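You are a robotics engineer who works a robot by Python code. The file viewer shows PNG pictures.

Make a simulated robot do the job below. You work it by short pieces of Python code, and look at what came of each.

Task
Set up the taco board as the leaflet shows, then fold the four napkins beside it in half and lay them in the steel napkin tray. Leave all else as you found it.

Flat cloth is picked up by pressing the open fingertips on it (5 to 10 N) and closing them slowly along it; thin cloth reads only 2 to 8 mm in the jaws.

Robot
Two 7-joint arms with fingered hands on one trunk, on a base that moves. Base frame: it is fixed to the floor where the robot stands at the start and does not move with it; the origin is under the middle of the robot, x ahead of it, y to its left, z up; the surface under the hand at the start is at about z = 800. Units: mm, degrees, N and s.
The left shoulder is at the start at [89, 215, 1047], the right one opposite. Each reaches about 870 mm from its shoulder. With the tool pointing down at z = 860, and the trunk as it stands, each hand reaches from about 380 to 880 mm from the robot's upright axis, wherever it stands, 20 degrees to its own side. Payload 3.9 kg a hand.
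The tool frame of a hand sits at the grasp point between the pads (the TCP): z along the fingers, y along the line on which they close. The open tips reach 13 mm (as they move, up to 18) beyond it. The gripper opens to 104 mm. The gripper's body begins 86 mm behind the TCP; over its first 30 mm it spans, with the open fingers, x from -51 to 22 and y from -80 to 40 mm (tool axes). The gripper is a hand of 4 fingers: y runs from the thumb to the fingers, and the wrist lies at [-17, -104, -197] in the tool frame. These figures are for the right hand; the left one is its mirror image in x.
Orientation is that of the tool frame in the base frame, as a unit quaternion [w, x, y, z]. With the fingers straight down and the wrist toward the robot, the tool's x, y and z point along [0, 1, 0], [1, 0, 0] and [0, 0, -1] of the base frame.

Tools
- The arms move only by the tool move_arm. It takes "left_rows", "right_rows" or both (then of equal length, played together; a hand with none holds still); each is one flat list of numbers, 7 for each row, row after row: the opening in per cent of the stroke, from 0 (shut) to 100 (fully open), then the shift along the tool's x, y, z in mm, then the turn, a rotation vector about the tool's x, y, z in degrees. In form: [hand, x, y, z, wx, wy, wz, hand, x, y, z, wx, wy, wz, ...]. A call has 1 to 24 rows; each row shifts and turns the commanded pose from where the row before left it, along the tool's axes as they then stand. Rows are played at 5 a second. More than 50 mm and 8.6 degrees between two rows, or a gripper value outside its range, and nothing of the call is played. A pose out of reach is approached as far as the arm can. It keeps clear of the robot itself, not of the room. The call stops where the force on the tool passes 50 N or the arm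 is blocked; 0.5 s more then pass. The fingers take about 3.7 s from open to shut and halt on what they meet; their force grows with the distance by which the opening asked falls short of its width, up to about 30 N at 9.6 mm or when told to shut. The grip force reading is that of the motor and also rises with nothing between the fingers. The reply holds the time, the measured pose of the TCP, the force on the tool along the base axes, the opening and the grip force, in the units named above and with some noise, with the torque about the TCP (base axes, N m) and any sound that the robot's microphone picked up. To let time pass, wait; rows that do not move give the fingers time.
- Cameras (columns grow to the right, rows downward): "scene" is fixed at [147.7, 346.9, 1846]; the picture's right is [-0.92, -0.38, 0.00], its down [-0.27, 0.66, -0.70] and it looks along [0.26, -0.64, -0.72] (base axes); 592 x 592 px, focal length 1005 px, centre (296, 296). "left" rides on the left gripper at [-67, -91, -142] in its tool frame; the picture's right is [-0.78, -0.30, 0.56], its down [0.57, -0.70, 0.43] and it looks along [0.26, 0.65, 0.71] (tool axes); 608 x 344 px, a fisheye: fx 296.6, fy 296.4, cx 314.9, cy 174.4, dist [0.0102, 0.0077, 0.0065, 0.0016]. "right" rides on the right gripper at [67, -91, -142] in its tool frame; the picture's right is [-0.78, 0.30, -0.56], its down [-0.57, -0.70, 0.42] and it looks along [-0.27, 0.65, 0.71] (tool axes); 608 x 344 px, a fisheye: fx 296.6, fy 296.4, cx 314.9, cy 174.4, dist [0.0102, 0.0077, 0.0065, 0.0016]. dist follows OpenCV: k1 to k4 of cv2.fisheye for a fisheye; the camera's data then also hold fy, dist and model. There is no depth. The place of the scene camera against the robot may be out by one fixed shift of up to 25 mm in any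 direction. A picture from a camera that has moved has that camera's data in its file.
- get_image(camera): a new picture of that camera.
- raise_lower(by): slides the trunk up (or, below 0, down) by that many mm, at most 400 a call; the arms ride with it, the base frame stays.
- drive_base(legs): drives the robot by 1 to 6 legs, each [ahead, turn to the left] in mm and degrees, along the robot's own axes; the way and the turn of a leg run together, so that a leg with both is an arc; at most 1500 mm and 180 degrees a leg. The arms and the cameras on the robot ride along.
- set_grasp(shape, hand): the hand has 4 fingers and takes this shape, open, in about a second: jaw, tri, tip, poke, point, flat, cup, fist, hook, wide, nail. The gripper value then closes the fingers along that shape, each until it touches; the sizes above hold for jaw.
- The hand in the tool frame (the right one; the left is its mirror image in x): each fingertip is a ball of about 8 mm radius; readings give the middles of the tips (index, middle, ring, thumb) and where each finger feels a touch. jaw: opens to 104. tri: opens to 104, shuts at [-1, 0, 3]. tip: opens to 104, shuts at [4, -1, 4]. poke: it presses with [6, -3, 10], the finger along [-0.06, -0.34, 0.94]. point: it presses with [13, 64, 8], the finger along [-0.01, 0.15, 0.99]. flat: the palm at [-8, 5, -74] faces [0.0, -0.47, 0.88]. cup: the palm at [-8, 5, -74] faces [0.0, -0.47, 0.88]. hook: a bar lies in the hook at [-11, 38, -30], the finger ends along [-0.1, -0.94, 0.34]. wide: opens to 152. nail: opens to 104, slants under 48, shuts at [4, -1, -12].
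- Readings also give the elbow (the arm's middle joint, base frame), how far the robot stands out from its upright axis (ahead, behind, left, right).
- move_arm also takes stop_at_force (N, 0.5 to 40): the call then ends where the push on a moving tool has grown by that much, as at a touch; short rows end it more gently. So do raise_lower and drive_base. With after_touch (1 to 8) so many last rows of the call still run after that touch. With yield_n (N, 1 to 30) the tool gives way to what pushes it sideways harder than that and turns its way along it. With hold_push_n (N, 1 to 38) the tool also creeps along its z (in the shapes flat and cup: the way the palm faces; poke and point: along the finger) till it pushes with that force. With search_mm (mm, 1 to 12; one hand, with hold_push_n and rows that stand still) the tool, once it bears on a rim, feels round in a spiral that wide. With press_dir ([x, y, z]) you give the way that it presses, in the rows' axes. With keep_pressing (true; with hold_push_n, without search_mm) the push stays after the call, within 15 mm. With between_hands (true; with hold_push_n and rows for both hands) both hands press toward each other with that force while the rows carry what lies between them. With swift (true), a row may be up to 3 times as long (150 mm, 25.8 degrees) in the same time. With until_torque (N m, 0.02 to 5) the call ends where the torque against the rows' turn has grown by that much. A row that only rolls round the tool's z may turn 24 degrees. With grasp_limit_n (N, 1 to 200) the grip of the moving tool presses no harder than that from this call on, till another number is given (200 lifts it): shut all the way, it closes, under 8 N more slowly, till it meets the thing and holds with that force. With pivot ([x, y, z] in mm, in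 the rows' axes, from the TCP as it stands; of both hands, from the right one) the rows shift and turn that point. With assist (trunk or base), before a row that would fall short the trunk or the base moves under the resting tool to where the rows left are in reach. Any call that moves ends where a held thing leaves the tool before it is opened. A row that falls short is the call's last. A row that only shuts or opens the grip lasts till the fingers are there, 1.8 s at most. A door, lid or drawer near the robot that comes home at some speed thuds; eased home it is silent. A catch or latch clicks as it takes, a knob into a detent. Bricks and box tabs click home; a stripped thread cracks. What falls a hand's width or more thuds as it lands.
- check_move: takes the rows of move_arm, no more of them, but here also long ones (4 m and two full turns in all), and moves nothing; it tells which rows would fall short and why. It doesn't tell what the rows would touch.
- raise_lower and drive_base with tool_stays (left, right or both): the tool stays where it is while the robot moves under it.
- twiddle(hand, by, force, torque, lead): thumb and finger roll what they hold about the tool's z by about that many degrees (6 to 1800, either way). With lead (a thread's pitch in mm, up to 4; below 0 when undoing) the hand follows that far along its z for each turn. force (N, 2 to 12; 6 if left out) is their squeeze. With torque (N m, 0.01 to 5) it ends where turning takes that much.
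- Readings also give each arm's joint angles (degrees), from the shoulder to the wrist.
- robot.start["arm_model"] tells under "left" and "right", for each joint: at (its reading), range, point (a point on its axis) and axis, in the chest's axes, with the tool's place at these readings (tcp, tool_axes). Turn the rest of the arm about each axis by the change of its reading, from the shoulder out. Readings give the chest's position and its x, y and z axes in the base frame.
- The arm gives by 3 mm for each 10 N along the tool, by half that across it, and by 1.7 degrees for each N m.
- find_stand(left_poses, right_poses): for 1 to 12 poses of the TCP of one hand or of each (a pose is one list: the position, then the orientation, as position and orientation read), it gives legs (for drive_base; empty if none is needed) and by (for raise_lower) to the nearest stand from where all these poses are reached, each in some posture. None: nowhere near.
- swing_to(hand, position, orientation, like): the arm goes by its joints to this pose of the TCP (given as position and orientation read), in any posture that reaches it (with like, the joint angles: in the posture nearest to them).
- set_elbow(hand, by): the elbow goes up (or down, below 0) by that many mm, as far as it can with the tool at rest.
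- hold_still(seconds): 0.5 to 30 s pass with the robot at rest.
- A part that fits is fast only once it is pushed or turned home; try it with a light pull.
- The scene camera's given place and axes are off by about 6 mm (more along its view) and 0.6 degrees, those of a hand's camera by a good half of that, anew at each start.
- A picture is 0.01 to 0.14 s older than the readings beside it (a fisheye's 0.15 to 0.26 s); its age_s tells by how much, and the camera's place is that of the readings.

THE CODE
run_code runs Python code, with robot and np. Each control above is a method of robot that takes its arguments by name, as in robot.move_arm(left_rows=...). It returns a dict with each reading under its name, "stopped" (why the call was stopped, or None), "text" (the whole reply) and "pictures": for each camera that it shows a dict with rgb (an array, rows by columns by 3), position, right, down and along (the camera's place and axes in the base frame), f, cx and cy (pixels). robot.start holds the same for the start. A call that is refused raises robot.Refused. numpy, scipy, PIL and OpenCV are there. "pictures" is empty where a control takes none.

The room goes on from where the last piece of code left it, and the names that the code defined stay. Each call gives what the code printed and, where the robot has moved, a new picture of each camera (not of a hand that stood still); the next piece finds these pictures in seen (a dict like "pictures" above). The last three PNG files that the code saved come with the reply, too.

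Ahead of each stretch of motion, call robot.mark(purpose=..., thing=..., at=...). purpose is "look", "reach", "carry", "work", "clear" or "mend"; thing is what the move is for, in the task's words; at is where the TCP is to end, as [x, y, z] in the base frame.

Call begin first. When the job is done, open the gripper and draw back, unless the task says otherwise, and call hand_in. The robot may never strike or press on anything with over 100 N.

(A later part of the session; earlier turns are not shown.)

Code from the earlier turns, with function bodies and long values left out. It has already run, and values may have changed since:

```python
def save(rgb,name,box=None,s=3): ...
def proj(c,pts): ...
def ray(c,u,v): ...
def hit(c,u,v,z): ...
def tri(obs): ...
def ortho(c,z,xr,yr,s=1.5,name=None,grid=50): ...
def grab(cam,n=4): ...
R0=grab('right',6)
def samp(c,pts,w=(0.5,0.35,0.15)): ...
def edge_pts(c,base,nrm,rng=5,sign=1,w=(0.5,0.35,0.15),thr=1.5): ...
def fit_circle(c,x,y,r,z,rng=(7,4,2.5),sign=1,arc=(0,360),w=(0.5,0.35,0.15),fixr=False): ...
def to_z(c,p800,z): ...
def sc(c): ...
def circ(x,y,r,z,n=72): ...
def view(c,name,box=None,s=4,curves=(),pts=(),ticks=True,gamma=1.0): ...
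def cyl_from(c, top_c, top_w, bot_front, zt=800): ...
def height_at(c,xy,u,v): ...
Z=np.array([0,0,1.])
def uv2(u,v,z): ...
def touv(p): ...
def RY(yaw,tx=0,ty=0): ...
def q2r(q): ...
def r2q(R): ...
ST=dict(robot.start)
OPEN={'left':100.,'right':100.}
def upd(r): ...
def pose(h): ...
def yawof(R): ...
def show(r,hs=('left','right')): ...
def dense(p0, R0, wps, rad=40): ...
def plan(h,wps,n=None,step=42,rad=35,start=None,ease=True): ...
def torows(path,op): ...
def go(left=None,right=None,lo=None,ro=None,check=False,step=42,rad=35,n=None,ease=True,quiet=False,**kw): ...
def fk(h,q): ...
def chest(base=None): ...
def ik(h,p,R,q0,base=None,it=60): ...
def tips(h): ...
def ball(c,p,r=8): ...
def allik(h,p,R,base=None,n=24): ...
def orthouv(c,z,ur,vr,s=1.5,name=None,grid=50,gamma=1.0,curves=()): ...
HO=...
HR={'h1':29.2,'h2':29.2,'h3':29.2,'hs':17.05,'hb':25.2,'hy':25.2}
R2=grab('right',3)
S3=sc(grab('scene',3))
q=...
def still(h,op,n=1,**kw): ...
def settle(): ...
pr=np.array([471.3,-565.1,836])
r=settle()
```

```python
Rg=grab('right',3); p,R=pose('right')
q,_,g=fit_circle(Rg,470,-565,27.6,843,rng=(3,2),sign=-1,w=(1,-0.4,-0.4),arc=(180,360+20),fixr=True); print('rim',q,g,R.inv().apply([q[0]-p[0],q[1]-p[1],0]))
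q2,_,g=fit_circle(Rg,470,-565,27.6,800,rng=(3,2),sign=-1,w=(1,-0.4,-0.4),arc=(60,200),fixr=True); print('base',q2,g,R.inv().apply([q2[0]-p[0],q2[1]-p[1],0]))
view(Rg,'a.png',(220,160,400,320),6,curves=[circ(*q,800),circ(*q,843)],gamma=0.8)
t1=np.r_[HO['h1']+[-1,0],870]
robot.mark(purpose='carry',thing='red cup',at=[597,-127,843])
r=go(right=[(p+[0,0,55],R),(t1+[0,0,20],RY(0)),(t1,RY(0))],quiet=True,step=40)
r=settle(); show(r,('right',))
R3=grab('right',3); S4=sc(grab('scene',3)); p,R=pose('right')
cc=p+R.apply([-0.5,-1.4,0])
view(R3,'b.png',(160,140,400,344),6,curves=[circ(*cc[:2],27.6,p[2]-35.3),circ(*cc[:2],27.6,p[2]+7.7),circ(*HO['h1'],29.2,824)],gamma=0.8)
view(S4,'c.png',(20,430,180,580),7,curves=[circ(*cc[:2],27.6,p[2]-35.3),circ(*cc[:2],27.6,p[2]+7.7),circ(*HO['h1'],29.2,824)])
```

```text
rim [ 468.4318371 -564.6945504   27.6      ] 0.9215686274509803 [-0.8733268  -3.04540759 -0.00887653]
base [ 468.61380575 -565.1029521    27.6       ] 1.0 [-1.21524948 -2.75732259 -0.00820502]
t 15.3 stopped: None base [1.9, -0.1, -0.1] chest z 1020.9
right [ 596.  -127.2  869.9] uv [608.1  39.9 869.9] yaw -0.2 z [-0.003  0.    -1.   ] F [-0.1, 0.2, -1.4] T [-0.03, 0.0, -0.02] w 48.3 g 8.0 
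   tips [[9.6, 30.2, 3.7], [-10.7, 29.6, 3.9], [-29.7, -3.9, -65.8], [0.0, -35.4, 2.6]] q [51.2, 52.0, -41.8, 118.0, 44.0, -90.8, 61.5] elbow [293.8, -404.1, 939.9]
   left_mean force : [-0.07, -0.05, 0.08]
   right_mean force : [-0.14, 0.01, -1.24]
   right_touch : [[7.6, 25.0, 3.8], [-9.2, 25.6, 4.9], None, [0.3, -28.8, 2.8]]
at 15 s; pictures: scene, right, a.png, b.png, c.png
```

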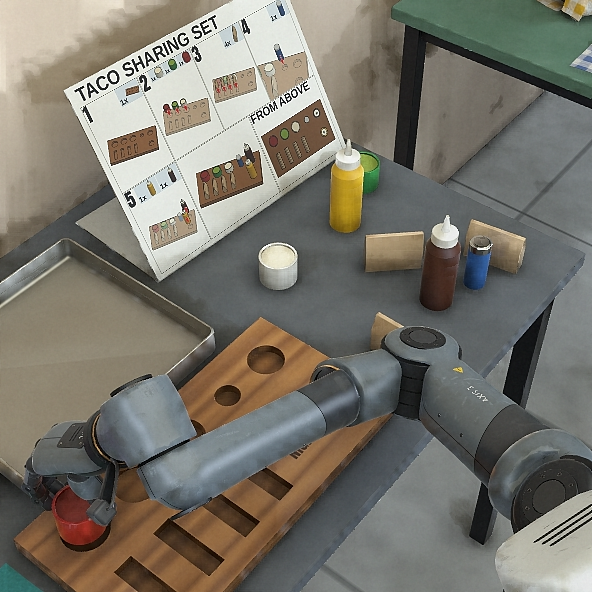

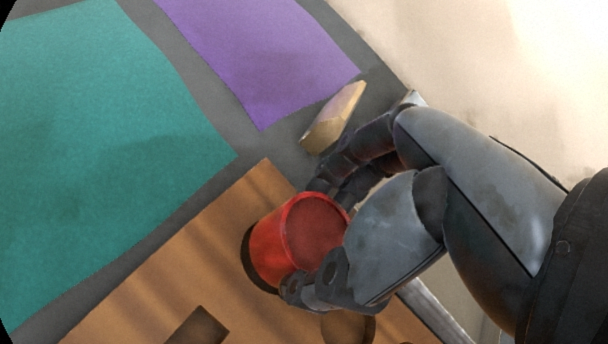

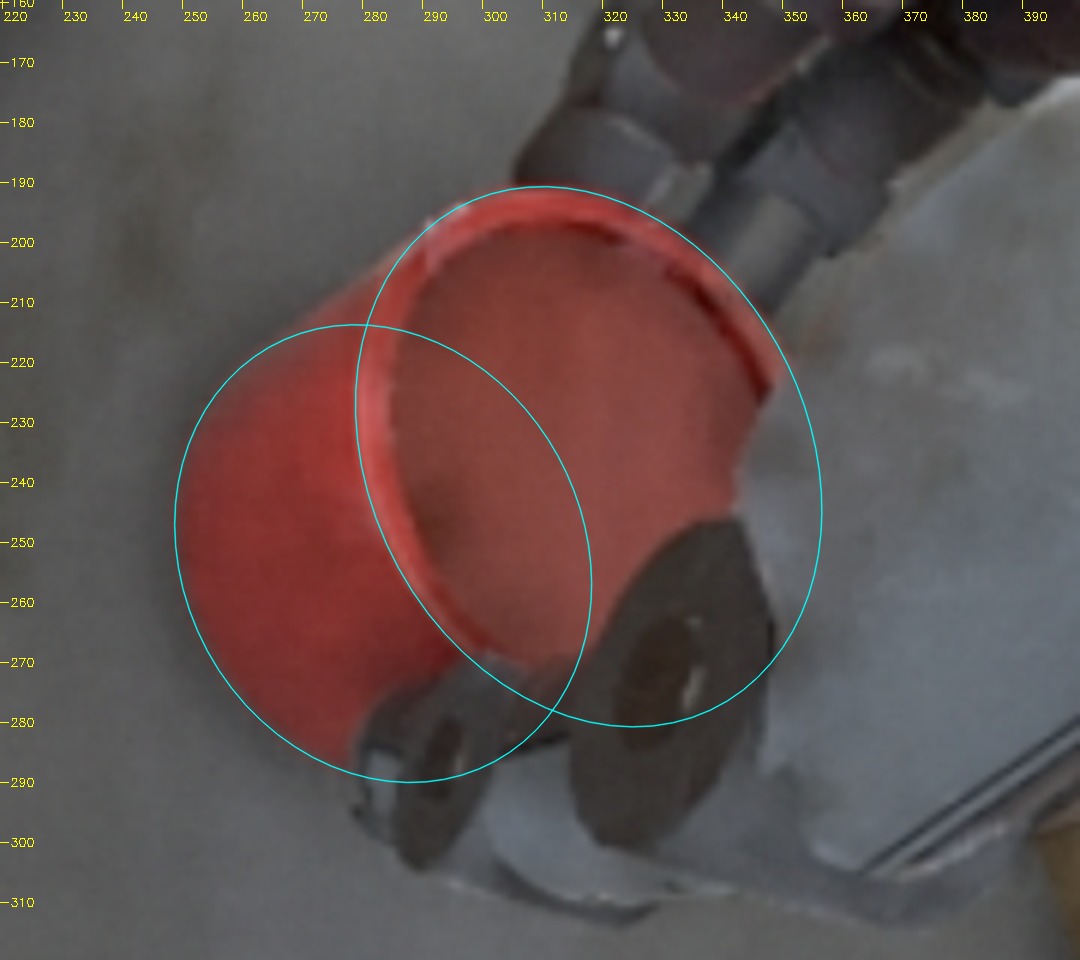

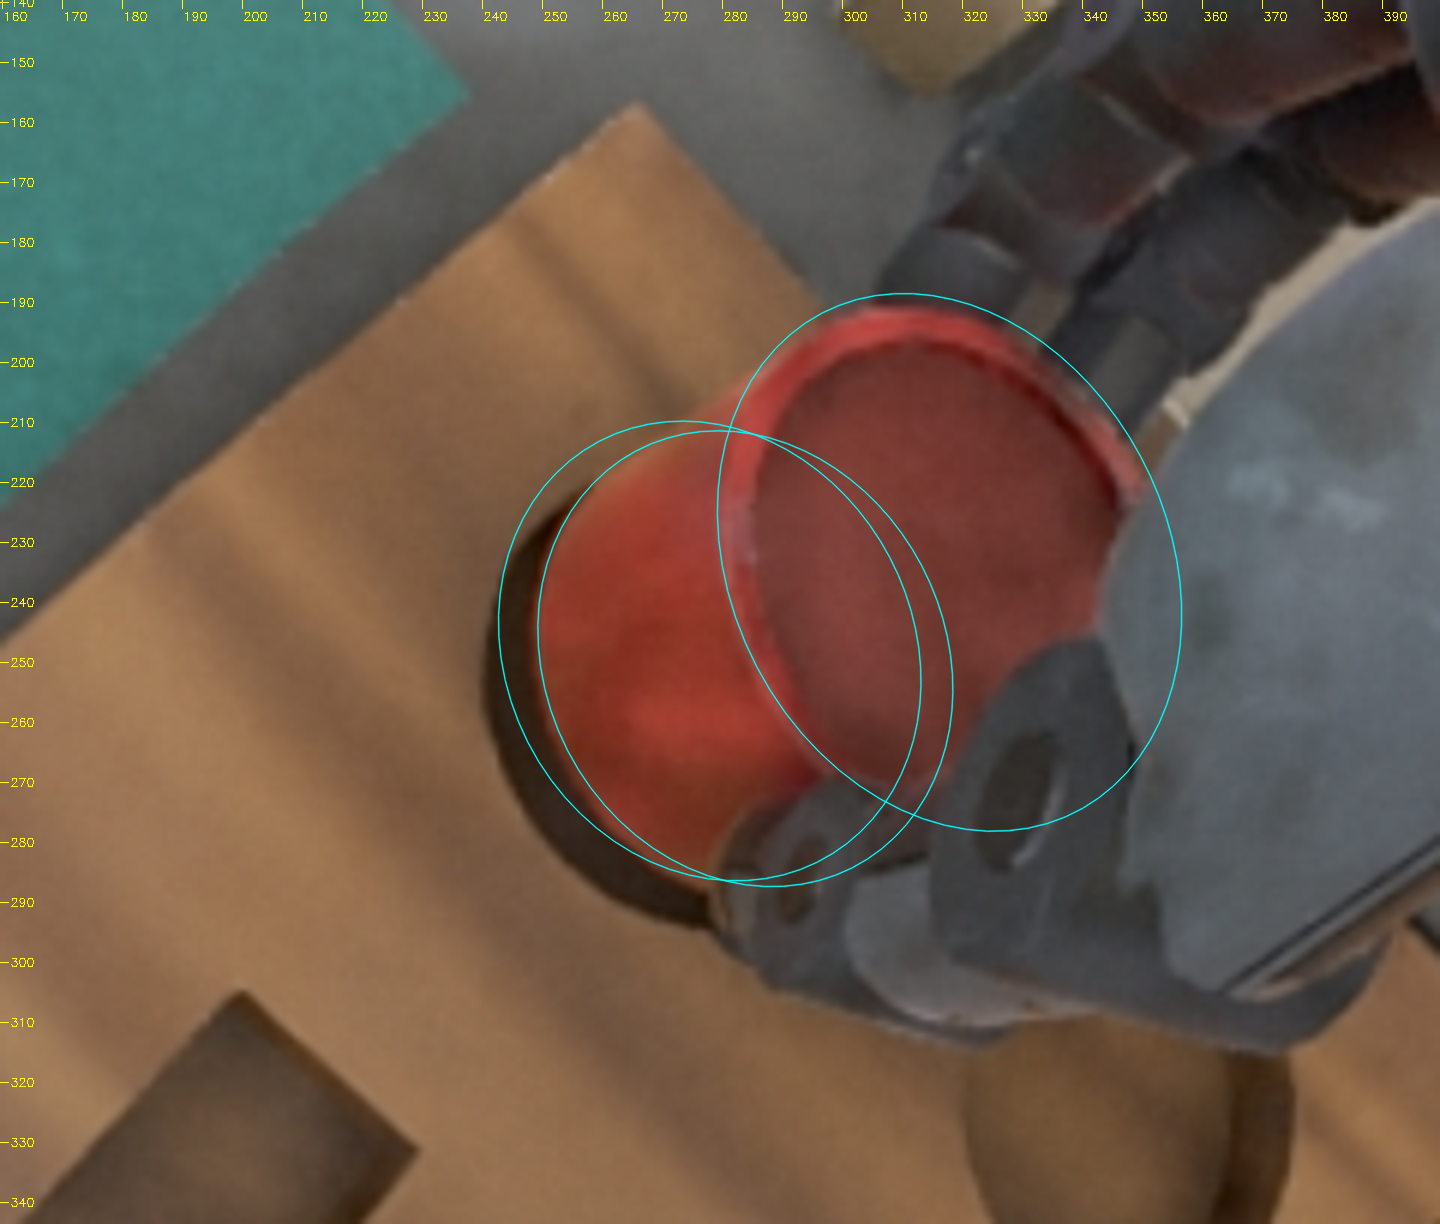

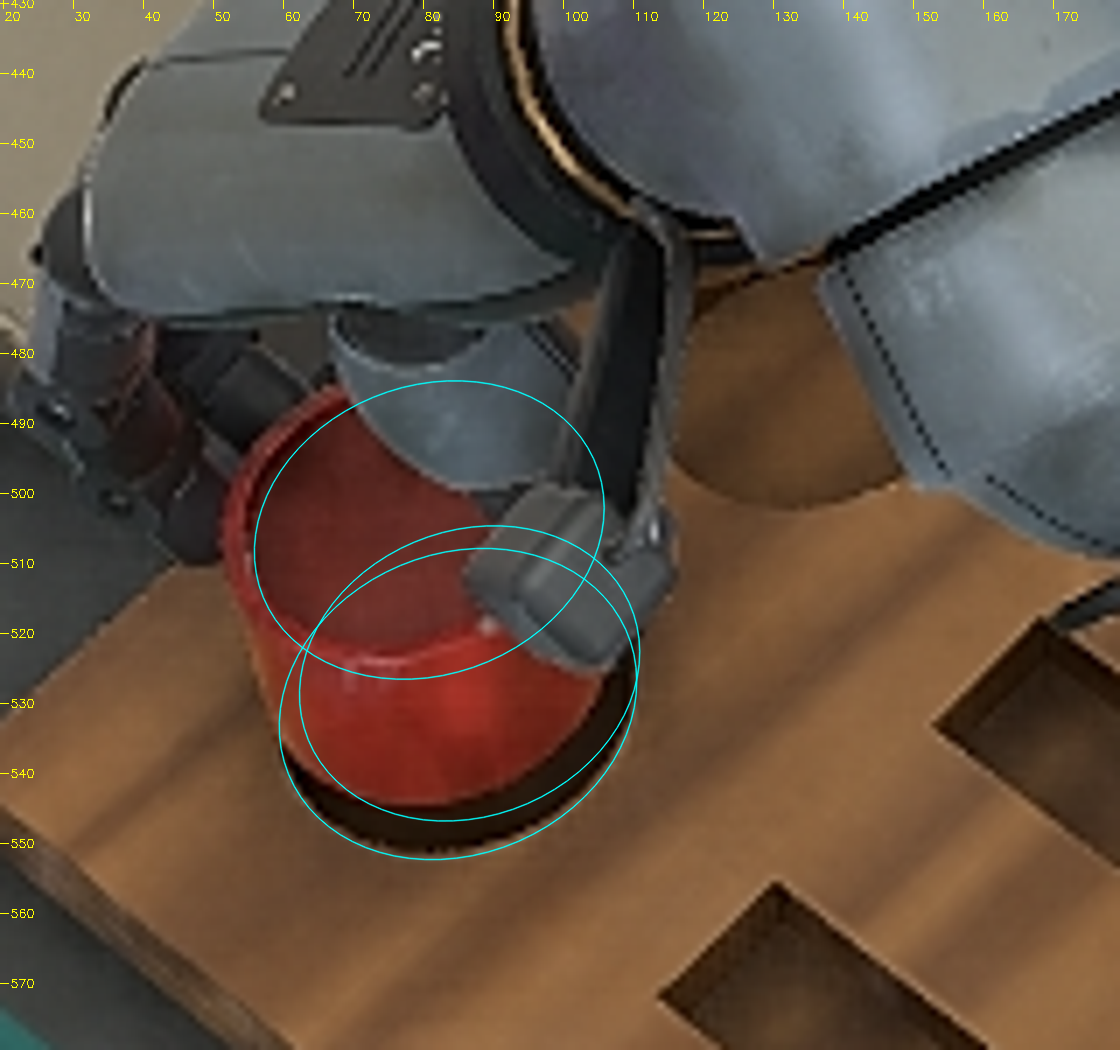

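```python
zb=p[2]-35.3
qh,ph,g=fit_circle(R3,592,-126,29.2,824,rng=(3,2,1.5),sign=1,arc=(95,200),fixr=True); print('hole',qh.round(1),g)
qc,pc,g=fit_circle(R3,593,-128,27.6,zb,rng=(3,2,1.5),sign=-1,w=(1,-0.6,-0.4),arc=(80,190),fixr=True); print('cup',qc.round(1),g)
print('hand cam: move',(qh-qc)[:2].round(1))
sh,_,g=fit_circle(S4,598,-127,29.2,824,rng=(3,2,1.5),sign=1,arc=(70,200),fixr=True); print('hole',sh.round(1),g)
scu,_,g=fit_circle(S4,599,-128,27.6,zb,rng=(3,2,1.5),sign=-1,w=(1,-0.6,-0.4),arc=(70,190),fixr=True); print('cup',scu.round(1),g)
print('scene cam: move',(sh-scu)[:2].round(1))
view(R3,'a.png',(220,190,340,310),8,curves=[circ(*qc,zb),circ(*qh,824)],gamma=0.8)
S4=sc(grab('scene',8))
view(S4,'b.png',(350,200,540,325),8)
```

```text
hole [ 591.9 -128.    29.2] 1.0
cup [ 593.  -127.9   27.6] 1.0
hand cam: move [-1.1 -0.1]
hole [ 599.1 -128.    29.2] 1.0
cup [ 600.7 -128.1   27.6] 1.0
scene cam: move [-1.7  0.1]
at 15 s; pictures: a.png, b.png
```

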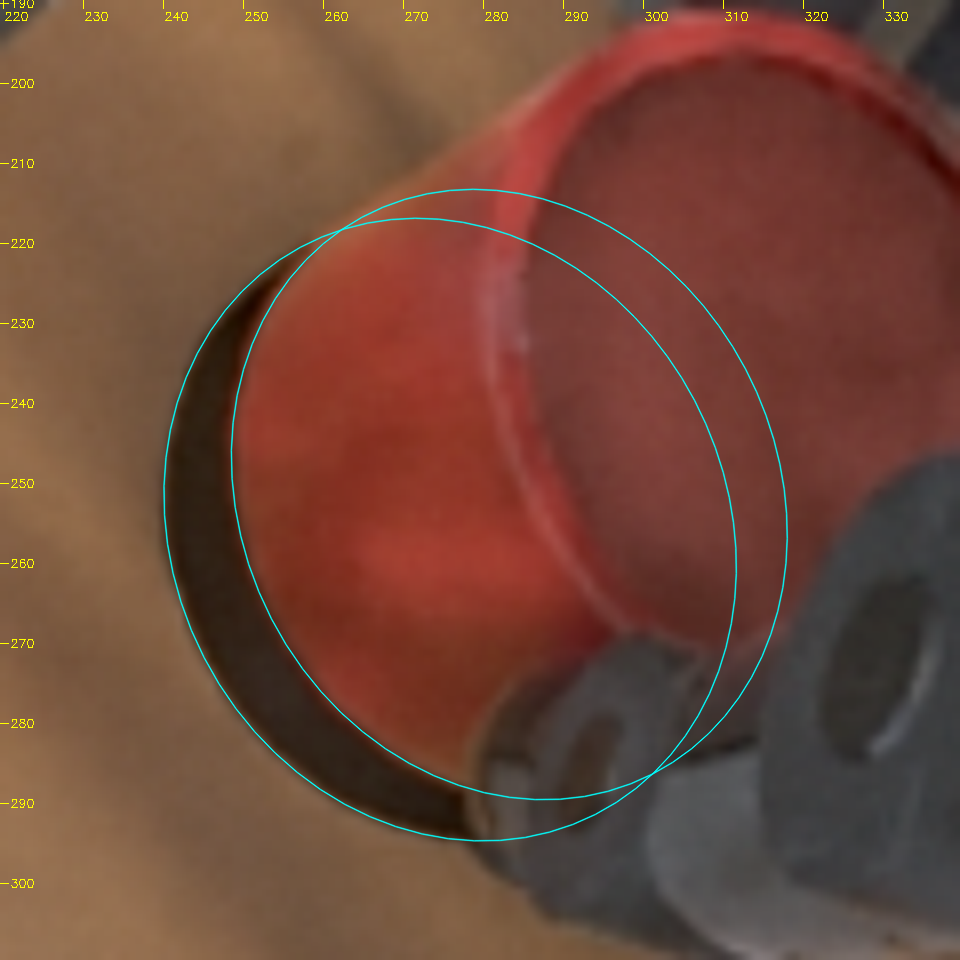

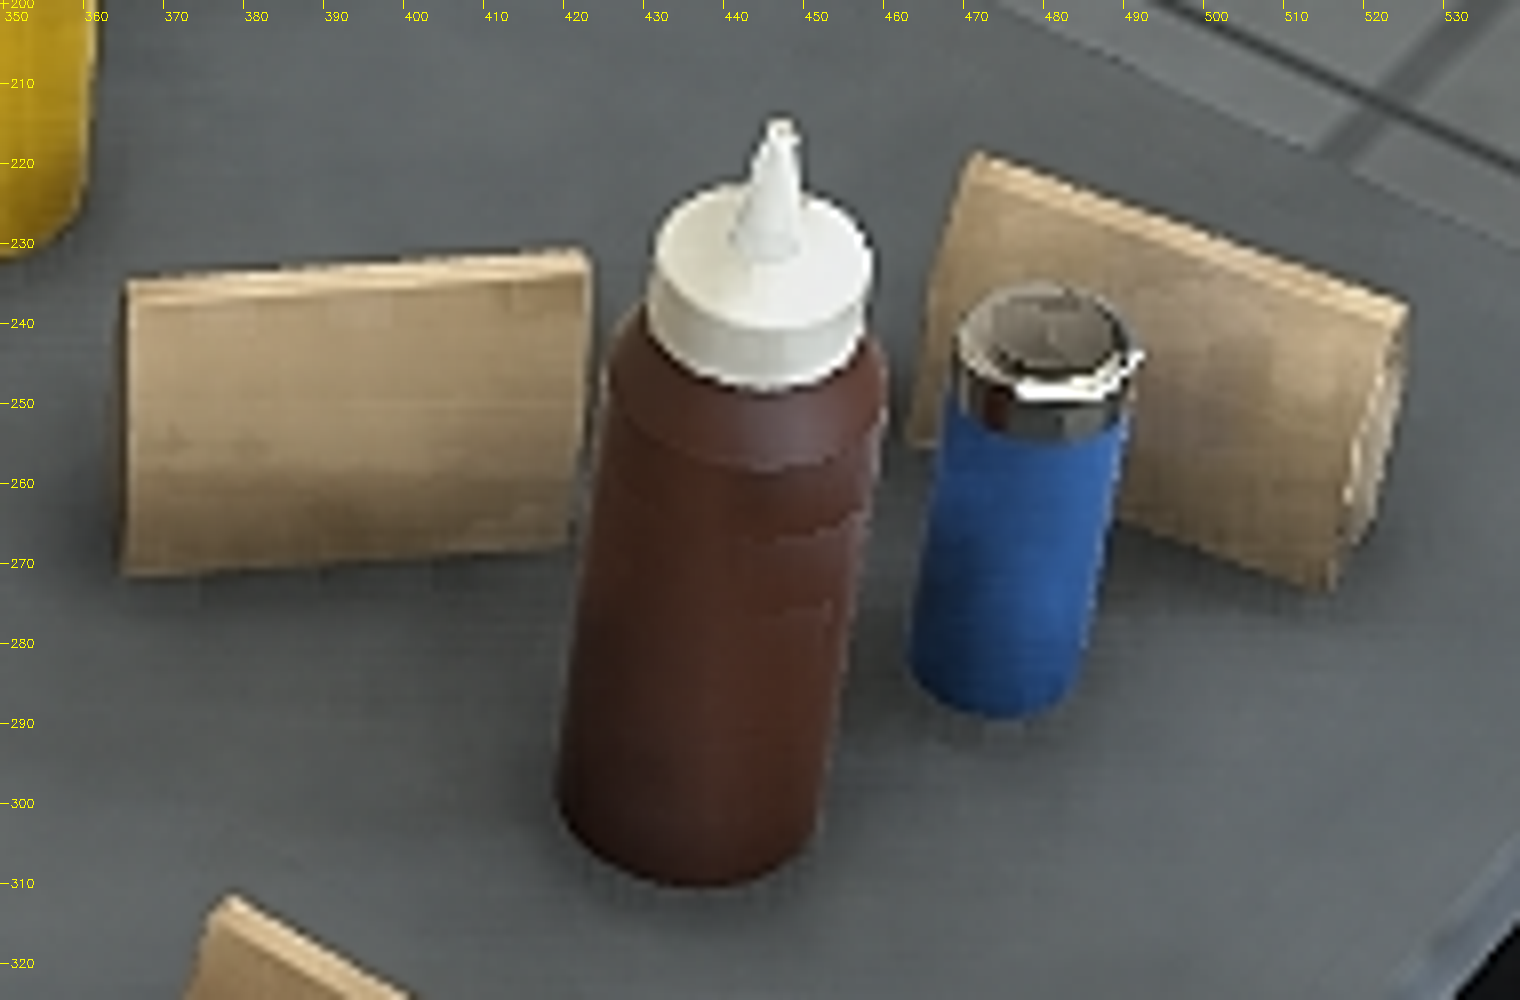

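```python
p,R=pose('right'); t=p+[-1.4,0,0]
r=go(right=[(np.r_[t[:2],864],R),(np.r_[t[:2],839],R)],n=7,rad=3,ease=False,stop_at_force=3)
print(r['text'][:600])
sb=cyl_from(S4,(442.7,246.2),35.2,310.5); sk=cyl_from(S4,(479.7,247.5),23.5,289.3)
print('brown',sb.round(1),touv(sb[:2]),'shaker',sk.round(1),touv(sk[:2]),height_at(S4,sk,480.5,241))
def pack(c,a,b):
    a=hit(c,*a,800);b=hit(c,*b,800); d=(a-b)/np.linalg.norm(a-b); n=np.cross(Z,d); 
    if n@(c['position']-a)>0: n=-n
    return (a+b)/2+11*n,np.degrees(np.arctan2(d[1],d[0])),np.linalg.norm(a-b)
PK={'A':pack(S4,(370,348.5),(419.5,377.5)),'B':pack(S4,(365,271.7),(420.5,267.5)),'D':pack(S4,(463,255),(516,273.7))}
for k,v in PK.items(): print(k,v[0].round(1),touv(v[0]),round(v[1],1),round(v[2],1))
```

```text
t 17.4 stopped: stopped in row 7 (right hand): the force on the tool changed by as much as was asked; the commanded pose now lies on the row's line, as far along as the tool got base [1.9, -0.1, -0.1] chest z 1020.9
right [ 594.4 -126.5  846.7] uv [606.4  40.1 846.7] yaw 0.0 z [-0.003  0.    -1.   ] F [-0.1, -0.1, -1.0] T [0.03, -0.01, 0.01] w 48.2 g 8.0 
   tips [[9.6, 30.2, 3.7], [-10.7, 29.6, 3.9], [-29.7, -3.9, -65.8], [0.0, -35.4, 2.6]] q [48.7, 51.8, -43.3, 118.1, 41.3, -88.7, 62.0] elbow [287.0, -406.1, 929.0]
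   right_touch : [[7.8, 24.1, 4.2], [-9.8, 25.1, 4.3], None, [0.0, -28.4, 2.7]]
   right joints allow a turn about the tool's z of : [140.0, -220.0]
   stopped in row 7 (right hand) : the force on the tool changed by as much as was asked; the commanded pose now lies on the row's line, as far along as the tool got
time_s: 17.4
left_position: [499.6, 300.1, 1049.8]
left_orientation: [0.0, 0.642, 0.767, -0.002]
left_contact_force: [-0.4, 0.0, 0.1]
left_wrist_torque: [0.01, -0.03, 0.03]
left_grip_width: 103.7
left_grasp_force: 0.1
left_shape: jaw
left_fingertips: [[-12.1, 58.8, 2.9], [10.7, 59.4, 4.0], [35.0, 60.3, 0.3], [0.0, -61.0, 1.5]]
left_joint angles: [51.9, 101.3, -18.7, 128.0, 89.6, -85.9, 57.9]
left_elbow: [134.3, 495.1, 1111.1]
right_position: [594.4, -126.5, 846.7]
right_orientation: [-0.001, 0.707, 0.707, -0.001]
right_contact_force: [-0.1, -0.1, -1.0]
right_wrist_torque: [0.03, -0.01, 0.01]
r
brown [ 336.7 -661.3   24.   103.5] [ 504.  -544.7    0. ] shaker [ 294.6 -716.5   16.6   68.1] [ 478.6 -609.2    0. ] (np.float64(880.4), array([0.3, 0.1]))
A [ 349.4 -533.7  800. ] [ 481.5 -418.4  800. ] -16.6 82.2
B [ 417.6 -704.5  800. ] [ 593.6 -564.2  800. ] 28.5 83.6
D [ 281.4 -771.5  800. ] [ 480.8 -665.7  800. ] -6.2 84.1
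at 17 s; pictures: scene, right
```

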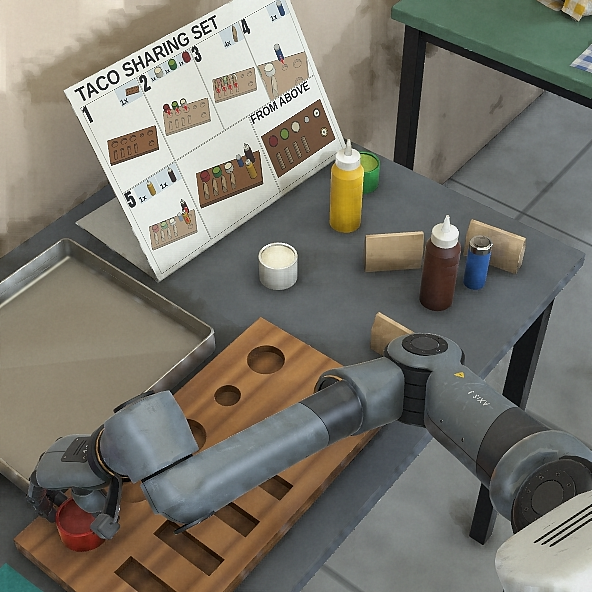

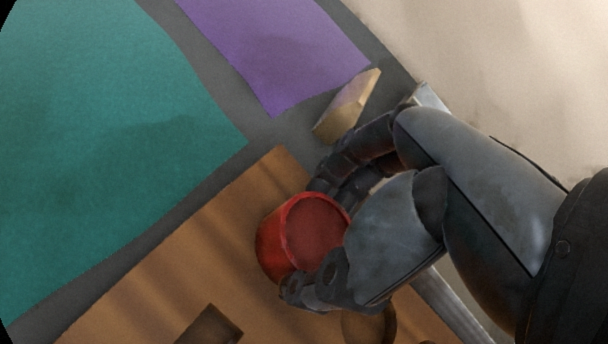

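```python
SL={i+1:np.array([495.3,-93.0])+i*np.array([-17.05,-60.3]) for i in range(4)}
RP=[('green',(524,-867,836),-16),('green up',(524,-867,1015),-16),('h2',(*HO['h2'],846),-5),('white',(565,-617,836),-16),('h3',(*HO['h3'],846),-10),
 ('A',(349,-534,834),-16.6),('B',(418,-704,834),28.5),('Bup',(418,-704,1000),28.5),('D',(281,-771,834),-6),('Dup',(281,-771,1010),-6),('s2',(*SL[2],844),-16),('s3',(*SL[3],844),-16),('s4',(*SL[4],844),-16),
 ('shaker',(295,-716,865),-16),('hs',(*HO['hs'],875),-16),('brown',(337,-661,925),-16),('yellow',(515,-767,925),-16),('hb',(*HO['hb'],935),-16),('hy',(*HO['hy'],935),-16),('hyup',(*HO['hy'],1000),-16)]
LP=[('C',tuple(uv2(767,92,834)),-7),('s1',(*SL[1],844),-16)]
for (u,v,hd,cz) in [(60,-200,-16,1150),(90,-170,-16,1150),(30,-230,-16,1150),(60,-200,-28,1150)]:
    b=uv2(u,v,0); base=(b[0],b[1],hd,cz); out=[]
    for h,L in(('right',RP),('left',LP)):
        for nm,p,y in L:
            q,e,pts,m=ik(h,p,RY(y),[30,55,-20,105,55,-75,35],base); out.append('%s:%d/q4 %d%s'%(nm,m,q[3],'!%d'%e if e>1 else ''))
    print((u,v,hd,cz),' '.join(out))
for px in[(592,350),(592,450),(400,592),(592,150)]: print(px,hit(S4,*px,0).round(0))
print(hit(R0,50,290,250).round(0),hit(R0,50,290,100).round(0),hit(R0,30,330,250).round(0))
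```

```text
(60, -200, -16, 1150) green:59/q4 68 green up:42/q4 74 h2:33/q4 88 white:45/q4 98 h3:29/q4 101 A:2/q4 142!7 B:37/q4 106 Bup:33/q4 110 D:20/q4 123 Dup:15/q4 128 s2:16/q4 98 s3:14/q4 110 s4:14/q4 120 shaker:8/q4 135 hs:26/q4 114 brown:2/q4 141 yellow:46/q4 97 hb:18/q4 125 hy:2/q4 142!20 hyup:2/q4 142!48 C:50/q4 82 s1:2/q4 141
(90, -170, -16, 1150) green:59/q4 72 green up:43/q4 77 h2:29/q4 99 white:38/q4 105 h3:27/q4 111 A:2/q4 142!47 B:35/q4 108 Bup:32/q4 111 D:21/q4 122 Dup:16/q4 127 s2:11/q4 108 s3:10/q4 118 s4:11/q4 127 shaker:7/q4 136 hs:21/q4 122 brown:2/q4 142!12 yellow:42/q4 101 hb:11/q4 132 hy:2/q4 142!48 hyup:2/q4 142!100 C:47/q4 91 s1:2/q4 142!30
(30, -230, -16, 1150) green:60/q4 63 green up:43/q4 69 h2:28/q4 75 white:48/q4 90 h3:32/q4 90 A:5/q4 138 B:40/q4 103 Bup:36/q4 107 D:20/q4 123 Dup:15/q4 128 s2:21/q4 88 s3:18/q4 100 s4:17/q4 111 shaker:10/q4 133 hs:27/q4 104 brown:5/q4 138 yellow:47/q4 92 hb:27/q4 116 hy:5/q4 138 hyup:2/q4 141 C:54/q4 71 s1:8/q4 135
(60, -200, -28, 1150) green:49/q4 51 green up:44/q4 59 h2:21/q4 76 white:50/q4 86 h3:31/q4 89 A:8/q4 135 B:46/q4 97 Bup:38/q4 102 D:25/q4 118 Dup:20/q4 123 s2:17/q4 89 s3:20/q4 101 s4:19/q4 111 shaker:13/q4 130 hs:29/q4 102 brown:8/q4 135 yellow:47/q4 85 hb:29/q4 113 hy:7/q4 136 hyup:4/q4 139 C:50/q4 93 s1:2/q4 142!44
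(592, 350) [   85. -1412.     0.]
(592, 450) [   28. -1116.     0.]
(400, 592) [ 316. -627.    0.]
(592, 150) [  235. -2203.     0.]
[ 199. -211.  250.] [ 187. -173.  100.] [  86. -222.  250.]
at 17 s; pictures: none, as the robot has not moved
```

```python
p,R=pose('right')
robot.mark(purpose='clear',thing='red cup',at=[594,-127,1030])
r=upd(robot.move_arm(right_rows=[47,0,0,1.0,0,0,0, 72,0,0,0,0,0,0],grasp_limit_n=8)); OPEN['right']=72; show(r,('right',))
p,R=pose('right')
r=go(right=[(p+[0,0,55],R)],n=4,ro=76)
r=upd(robot.raise_lower(by=130)); show(r)
```

```text
t 19.0 stopped: None base [1.9, -0.1, -0.1] chest z 1020.9
right [ 593.7 -127.1  845.6] uv [605.9  39.4 845.6] yaw 0.0 z [-0.003  0.    -1.   ] F [-0.3, 0.1, 0.3] T [-0.02, -0.02, -0.02] w 75.3 g 0.1 
   tips [[10.6, 44.4, 4.3], [-10.1, 45.7, 3.6], [-29.5, -6.1, -53.8], [-0.2, -47.0, 2.9]] q [48.5, 51.9, -43.3, 118.3, 41.2, -88.6, 62.1] elbow [287.0, -406.1, 929.0]
   right joints allow a turn about the tool's z of : [140.0, -220.0]
t 20.2 stopped: None base [1.9, -0.1, -0.1] chest z 1020.9
right [ 594.7 -127.   900.5] uv [606.8  39.7 900.5] yaw -0.0 z [-0.004 -0.001 -1.   ] F [-0.2, -0.2, 0.2] T [0.03, -0.01, 0.01] w 78.8 g 0.1 
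   tips [[11.0, 46.3, 3.7], [-10.4, 46.6, 3.9], [-29.5, -6.1, -53.8], [0.0, -47.7, 3.3]] q [53.8, 51.6, -39.3, 117.9, 46.8, -94.2, 60.5] elbow [301.2, -399.9, 950.0]
   right joints allow a turn about the tool's z of : [140.0, -210.0]
t 22.3 stopped: None base [1.9, -0.1, -0.1] chest z 1151.8
left [ 500.   300.1 1178.7] uv [ 399.4  424.9 1178.7] yaw 10.1 z [-0.003 -0.003 -1.   ] F [0.1, 0.0, 0.3] T [0.01, 0.04, 0.02] w 103.7 g 0.1 
   tips [[-12.1, 58.8, 2.9], [10.7, 59.4, 4.0], [35.0, 60.3, 0.3], [0.0, -61.0, 1.5]] q [51.2, 101.4, -18.2, 128.2, 89.5, -85.7, 58.0] elbow [134.1, 494.8, 1241.9]
right [ 595.2 -127.3 1029.4] uv [ 607.4   39.6 1029.4] yaw -0.0 z [-0.004 -0.001 -1.   ] F [-0.1, -0.3, -0.3] T [0.03, -0.05, 0.02] w 78.8 g 0.1 
   tips [[11.0, 46.3, 3.7], [-10.4, 46.6, 3.9], [-29.5, -6.1, -53.8], [0.0, -47.7, 3.3]] q [53.7, 51.9, -39.6, 118.0, 46.8, -93.9, 60.7] elbow [300.9, -401.1, 1081.0]
at 22 s; pictures: scene, right, left
```

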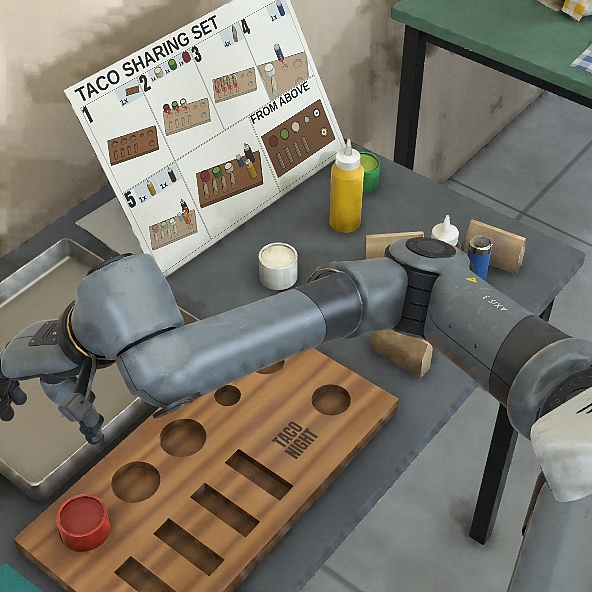

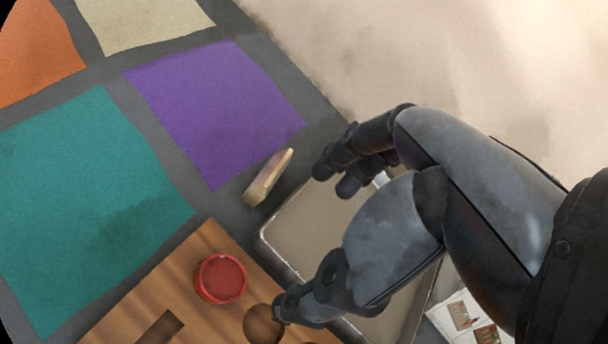

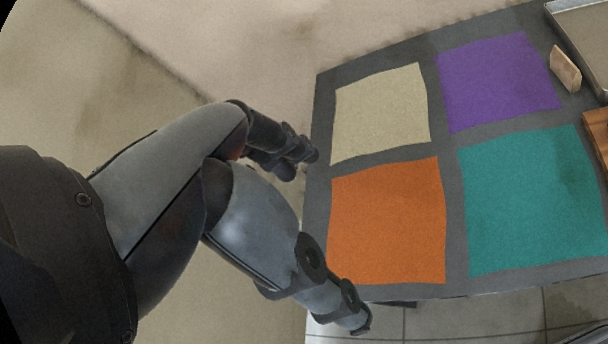

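```python
settle(); L2=grab('left',5); R4=grab('right',5); S5=sc(grab('scene',5))
orthouv(R4,800,(380,1030),(-300,500),1.5,'a.png'); orthouv(L2,800,(330,1080),(-100,780),1.4,'b.png')
def drive_to(u,v,hd,back=False):
    x,y,h=ST['robot x, y, heading']; t=uv2(u,v,0); d=np.hypot(t[0]-x,t[1]-y); b=np.degrees(np.arctan2(t[1]-y,t[0]-x))
    if back: b+=180; d=-d
    w=lambda a:float((a+180)%360-180)
    return [[0,w(b-h)],[float(d),0],[0,w(hd-b)]]
legs=drive_to(28,-220,-18); print(legs)
robot.mark(purpose='reach',thing='green cup',at=[524,-867,836])
r=upd(robot.drive_base(legs=legs)); show(r)
```

```text
[[0, -98.93564497338704], [221.96622249999143, 0], [0, 81.03564497338704]]
t 32.3 stopped: None base [-33.7, -215.2, -17.6] chest z 1151.8
left [ 531.5  -84.3 1179.7] uv [ 534.4   63.6 1179.7] yaw -7.5 z [-0.004 -0.001 -1.   ] F [-0.1, -0.3, 0.3] T [0.04, 0.02, 0.02] w 103.7 g 0.0 
   tips [[-12.1, 58.8, 2.9], [10.7, 59.4, 4.0], [35.0, 60.3, 0.3], [0.0, -61.0, 1.5]] q [51.3, 101.1, -18.2, 128.0, 89.4, -85.9, 57.9] elbow [243.0, 213.0, 1241.0]
right [ 492.  -519.7 1030.4] uv [ 614.9 -366.1 1030.4] yaw -17.1 z [-0.006  0.001 -1.   ] F [-0.6, -0.3, -0.3] T [0.03, -0.1, 0.02] w 78.8 g 0.1 
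   tips [[11.0, 46.3, 3.7], [-10.4, 46.6, 3.9], [-29.5, -6.1, -53.8], [0.0, -47.7, 3.3]] q [53.7, 52.0, -39.3, 118.1, 47.1, -93.8, 60.3] elbow [128.8, -692.0, 1080.9]
at 32 s; pictures: scene, right, left, a.png, b.png
```

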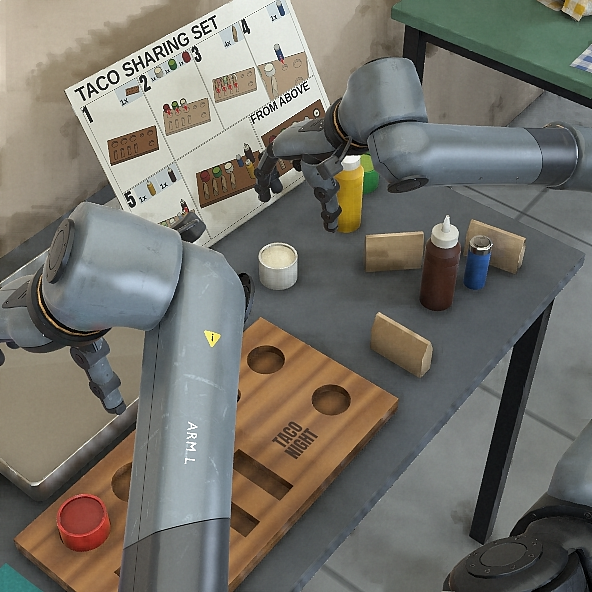

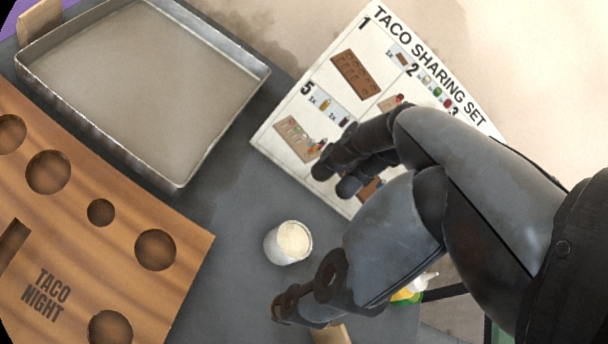

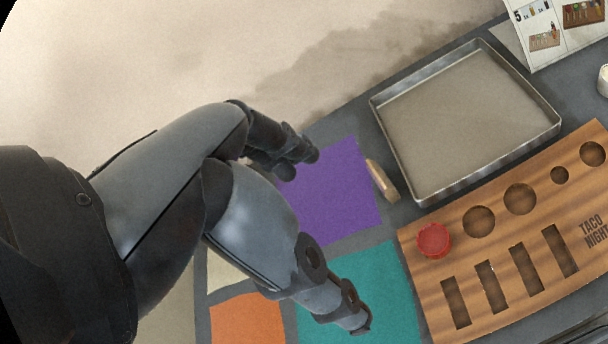

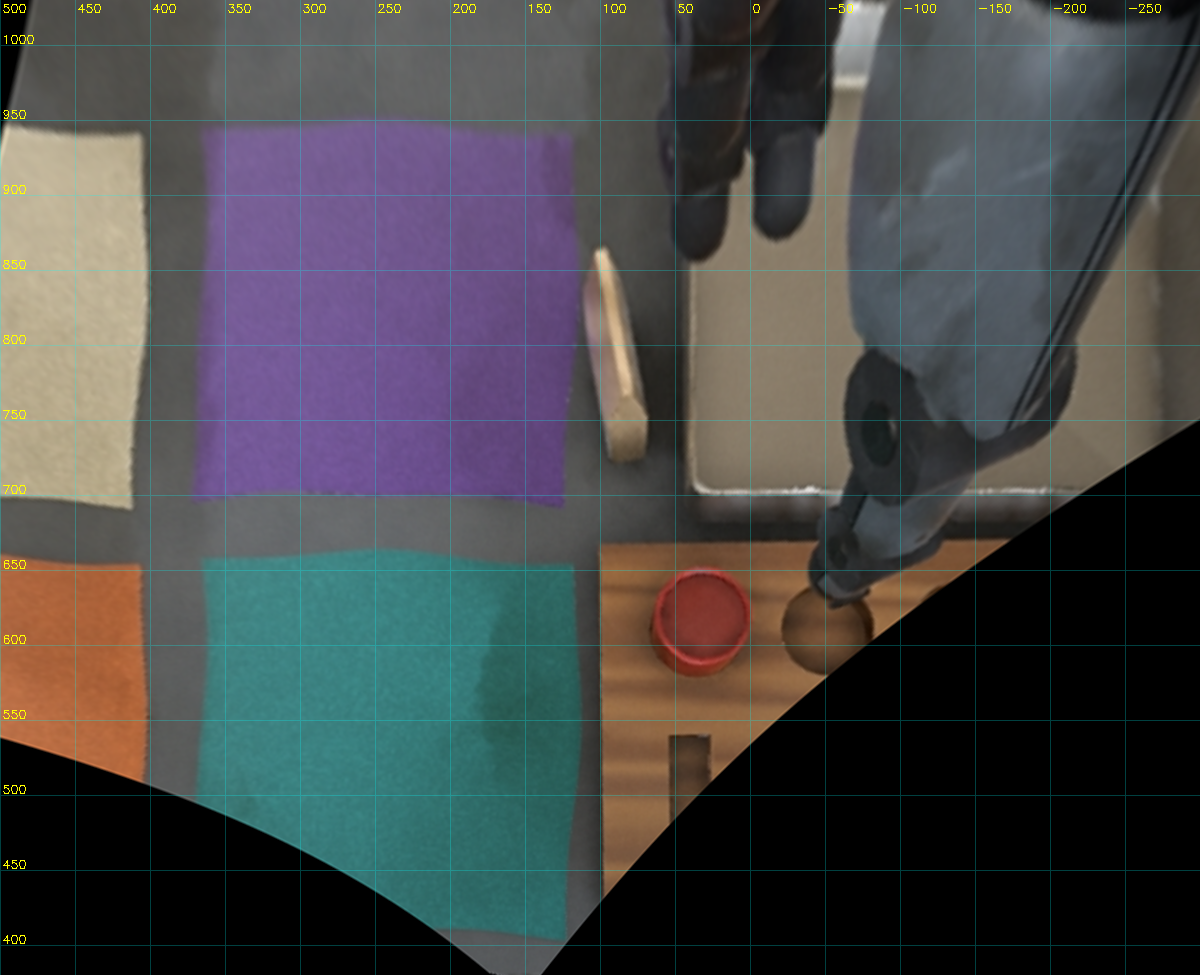

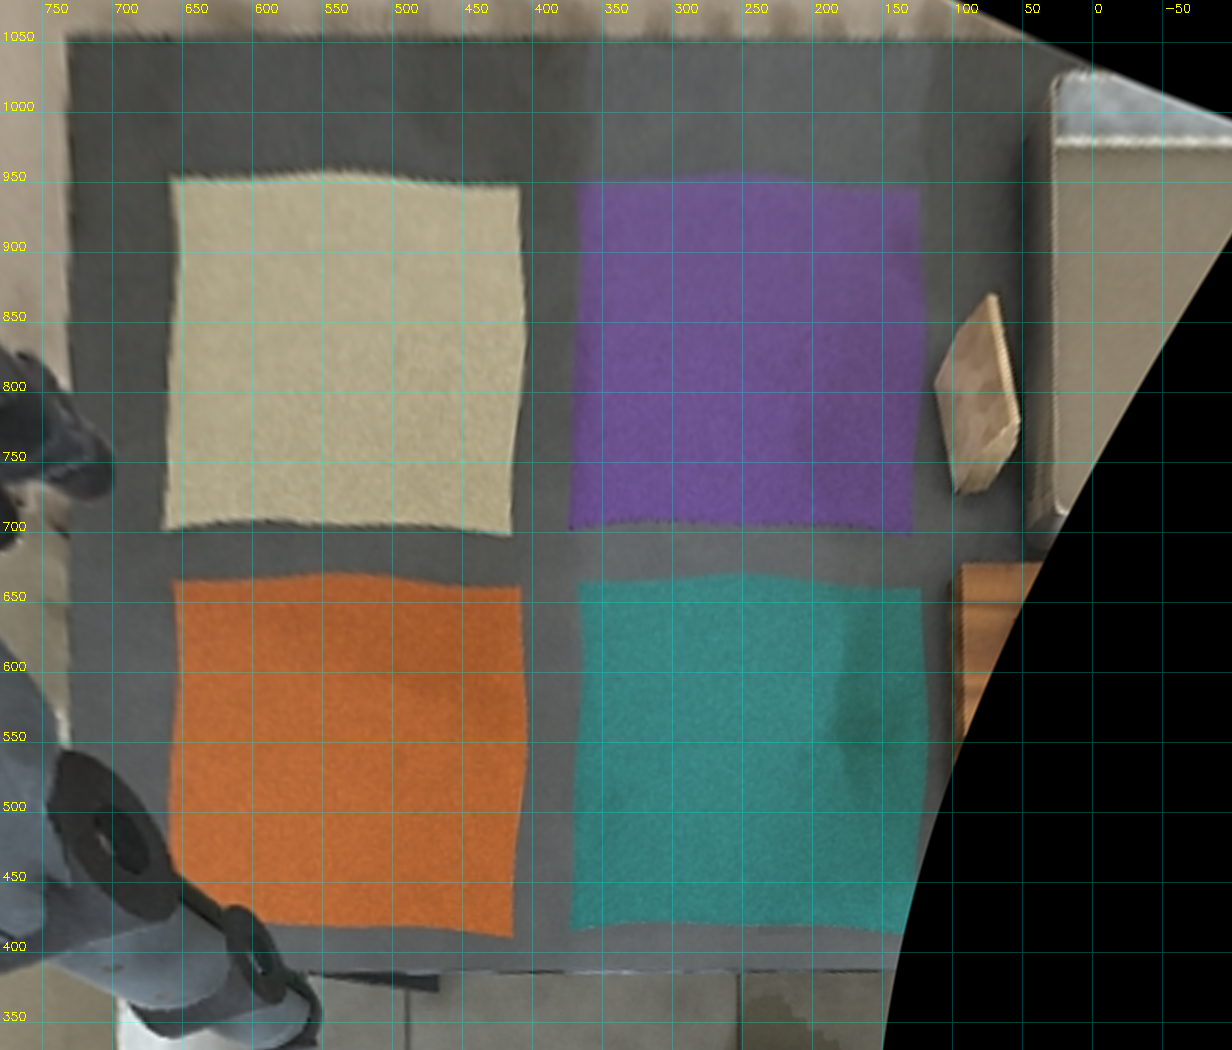

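```python
settle(); R5=grab('right',4); L3=grab('left',4)
for nm,c,hs in(('R',R5,('h3','hs','hb')),('L',L3,('h2','h3','hs','hb'))):
    for h in hs:
        q,_,g=fit_circle(c,*HO[h],HR[h],824); print(nm,h,q.round(1),(q[:2]-HO[h]).round(1),round(g,2))
q,_,g=fit_circle(R5,565,-617,27.6,843,sign=-1,rng=(6,3,2),arc=(200,400),fixr=True); print('white',q.round(1),g)
OBS={'brown':(337,-661,961,8),'browncap':(337,-661,931,20),'brownsh':(337,-661,905,25),'yellow':(515,-767,961,8),'yellowcap':(515,-767,931,20),'yellowsh':(515,-767,905,25),'shaker':(295,-716.5,881,17)}
HAND=[((67,-91,-142),22,'cam'),((40,-90,-160),15,'bracket'),((-15,-70,-150),42,'heel'),((-15,-30,-120),36,'palm'),((-15,15,-100),34,'palm2'),((0,-50,-70),20,'thumbbase'),((0,-55,-35),14,'thumb'),((0,-58,0),10,'thumbtip'),
      ((12,55,-45),13,'idx'),((-11,55,-45),13,'mid'),((-35,45,-60),16,'ring'),((12,58,0),9,'idxtip'),((-11,58,0),9,'midtip'),((-17,-104,-197),55,'wrist')]
def clear(h,path,obs=None,q=None,verbose=True,held=None):
    obs=OBS if obs is None else obs; q=ST[h+'_joint angles'] if q is None else q; best={}; mm=99; em=0
    for p,R in path:
        q,e,pts,m=ik(h,p,R,q,it=25); mm=min(mm,m); em=max(em,e)
        sp=[(p+R.apply(np.array(c,float)*([-1,1,1] if h=='left' else 1)),r,n) for c,r,n in HAND+(held or [])]
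        sp+=[(pts[3]+(pts[5]-pts[3])*t,52,'forearm') for t in np.linspace(0,1,7)]
        for k,(x,y,zt,r) in obs.items():
            for c,rr,n in sp:
                dh=max(np.hypot(c[0]-x,c[1]-y)-r,0); dz=max(c[2]-zt,0); d=np.hypot(dh,dz)-rr
                if k not in best or d<best[k][0]: best[k]=(round(d),n)
    if verbose: print('margin',round(mm),'err',round(em,1),'q',q.round(0),{k:v for k,v in best.items() if v[0]<50})
    return q
green=np.array([522.5,-866.5])
wr=[((*(green+[-10,0]),1020),RY(-12)),((*green,960),RY(-12)),((*green,885),RY(-12))]
clear('right',plan('right',wr)+[(np.r_[green,836],RY(-12))])
wl=[(uv2(720,170,960),RY(-7))]
clear('left',plan('left',wl))
go(right=wr,left=wl,check=True)
```

```text
R h3 [ 546.7 -283.8   29. ] [-6.1  2.7] 1.0
R hs [ 524.6 -365.    17. ] [-5.1  3.2] 1.0
R hb [ 504.3 -439.6   24.9] [-4.2  3.2] 0.99
L h2 [ 575.2 -207.3   28.6] [-0.2 -0.4] 0.98
L h3 [ 553.8 -285.5   28.8] [1. 1.] 1.0
L hs [ 531.9 -365.7   16.8] [2.2 2.5] 1.0
L hb [ 511.8 -438.8   24.6] [3.3 4. ] 1.0
white [ 561.8 -609.3   27.6] 1.0
margin 25 err 0.0 q [ 52.  58. -52.  58.  77. -45.   1.] {'yellow': (42, 'cam'), 'yellowcap': (46, 'cam')}
margin 16 err 0.0 q [ 50.  75. -48.  90.  62. -60.  42.] {}
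13 rows; every row is in reach
left fingertips at the last pose, as now bent (base frame): [[796.0, -51.0, 958.0], [800.0, -28.0, 957.0], [803.0, -5.0, 961.0], [679.0, -25.0, 959.0]]
right fingertips at the last pose, as now bent (base frame): [[571.0, -865.0, 882.0], [566.0, -887.0, 882.0], [509.0, -894.0, 939.0], [476.0, -856.0, 882.0]]
at 33 s; pictures: scene
```

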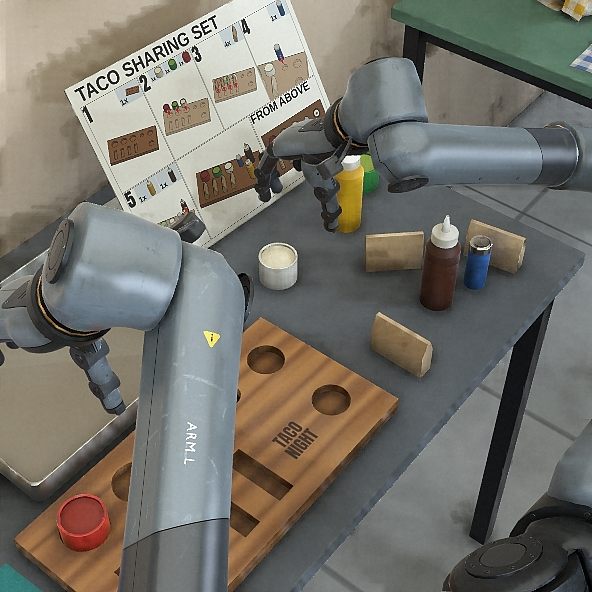

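```python
green=np.array([520,-863.])
wr=[((*(green+[-10,0]),1020),RY(-12)),((*green,960),RY(-12)),((*green,885),RY(-12))]
robot.mark(purpose='reach',thing='green cup',at=[520,-863,836])
r=go(right=wr,left=wl,quiet=True); r=settle(); show(r)
Rg=grab('right',3)
q,_,g=fit_circle(Rg,*green,27.6,843,rng=(6,3,2),sign=-1,w=(-0.7,1,-0.3),arc=(200,400),fixr=True); print('rim',q.round(1),g)
q2,_,g=fit_circle(Rg,*q[:2],27.6,800,rng=(3,2),sign=-1,w=(-0.7,1,-0.3),arc=(60,190),fixr=True); print('base',q2.round(1),g)
view(Rg,'a.png',(160,100,420,344),5,curves=[circ(*q,800),circ(*q,843)],gamma=0.8)
```

```text
t 36.7 stopped: None base [-33.7, -215.2, -17.7] chest z 1151.9
left [739.2 -32.6 960.2] uv [720.1 169.9 960.2] yaw -7.3 z [ 0.001 -0.002 -1.   ] F [-0.3, 0.0, 0.3] T [0.01, 0.0, 0.03] w 103.7 g 0.0 
   tips [[-12.1, 58.8, 2.9], [10.7, 59.4, 4.0], [35.0, 60.3, 0.3], [0.0, -61.0, 1.5]] q [45.6, 72.2, -40.4, 90.1, 59.4, -63.0, 39.4] elbow [326.1, 159.1, 1119.0]
right [ 520.6 -863.5  885.7] uv [ 736.  -689.1  885.7] yaw -12.1 z [ 0.005 -0.003 -1.   ] F [-0.4, 0.2, -0.2] T [-0.03, -0.07, -0.02] w 78.8 g 0.0 
   tips [[11.0, 46.3, 3.7], [-10.4, 46.6, 3.9], [-29.5, -6.1, -53.8], [0.0, -47.7, 3.3]] q [45.8, 54.7, -30.1, 63.1, 63.6, -57.6, 0.8] elbow [96.9, -702.9, 1065.0]
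   left_mean force : [-0.22, 0.06, 0.27]
   right_mean force : [-0.39, 0.2, -0.15]
rim [ 525.  -859.5   27.6] 1.0
base [ 525.6 -860.3   27.6] 1.0
at 37 s; pictures: scene, right, left, a.png
```

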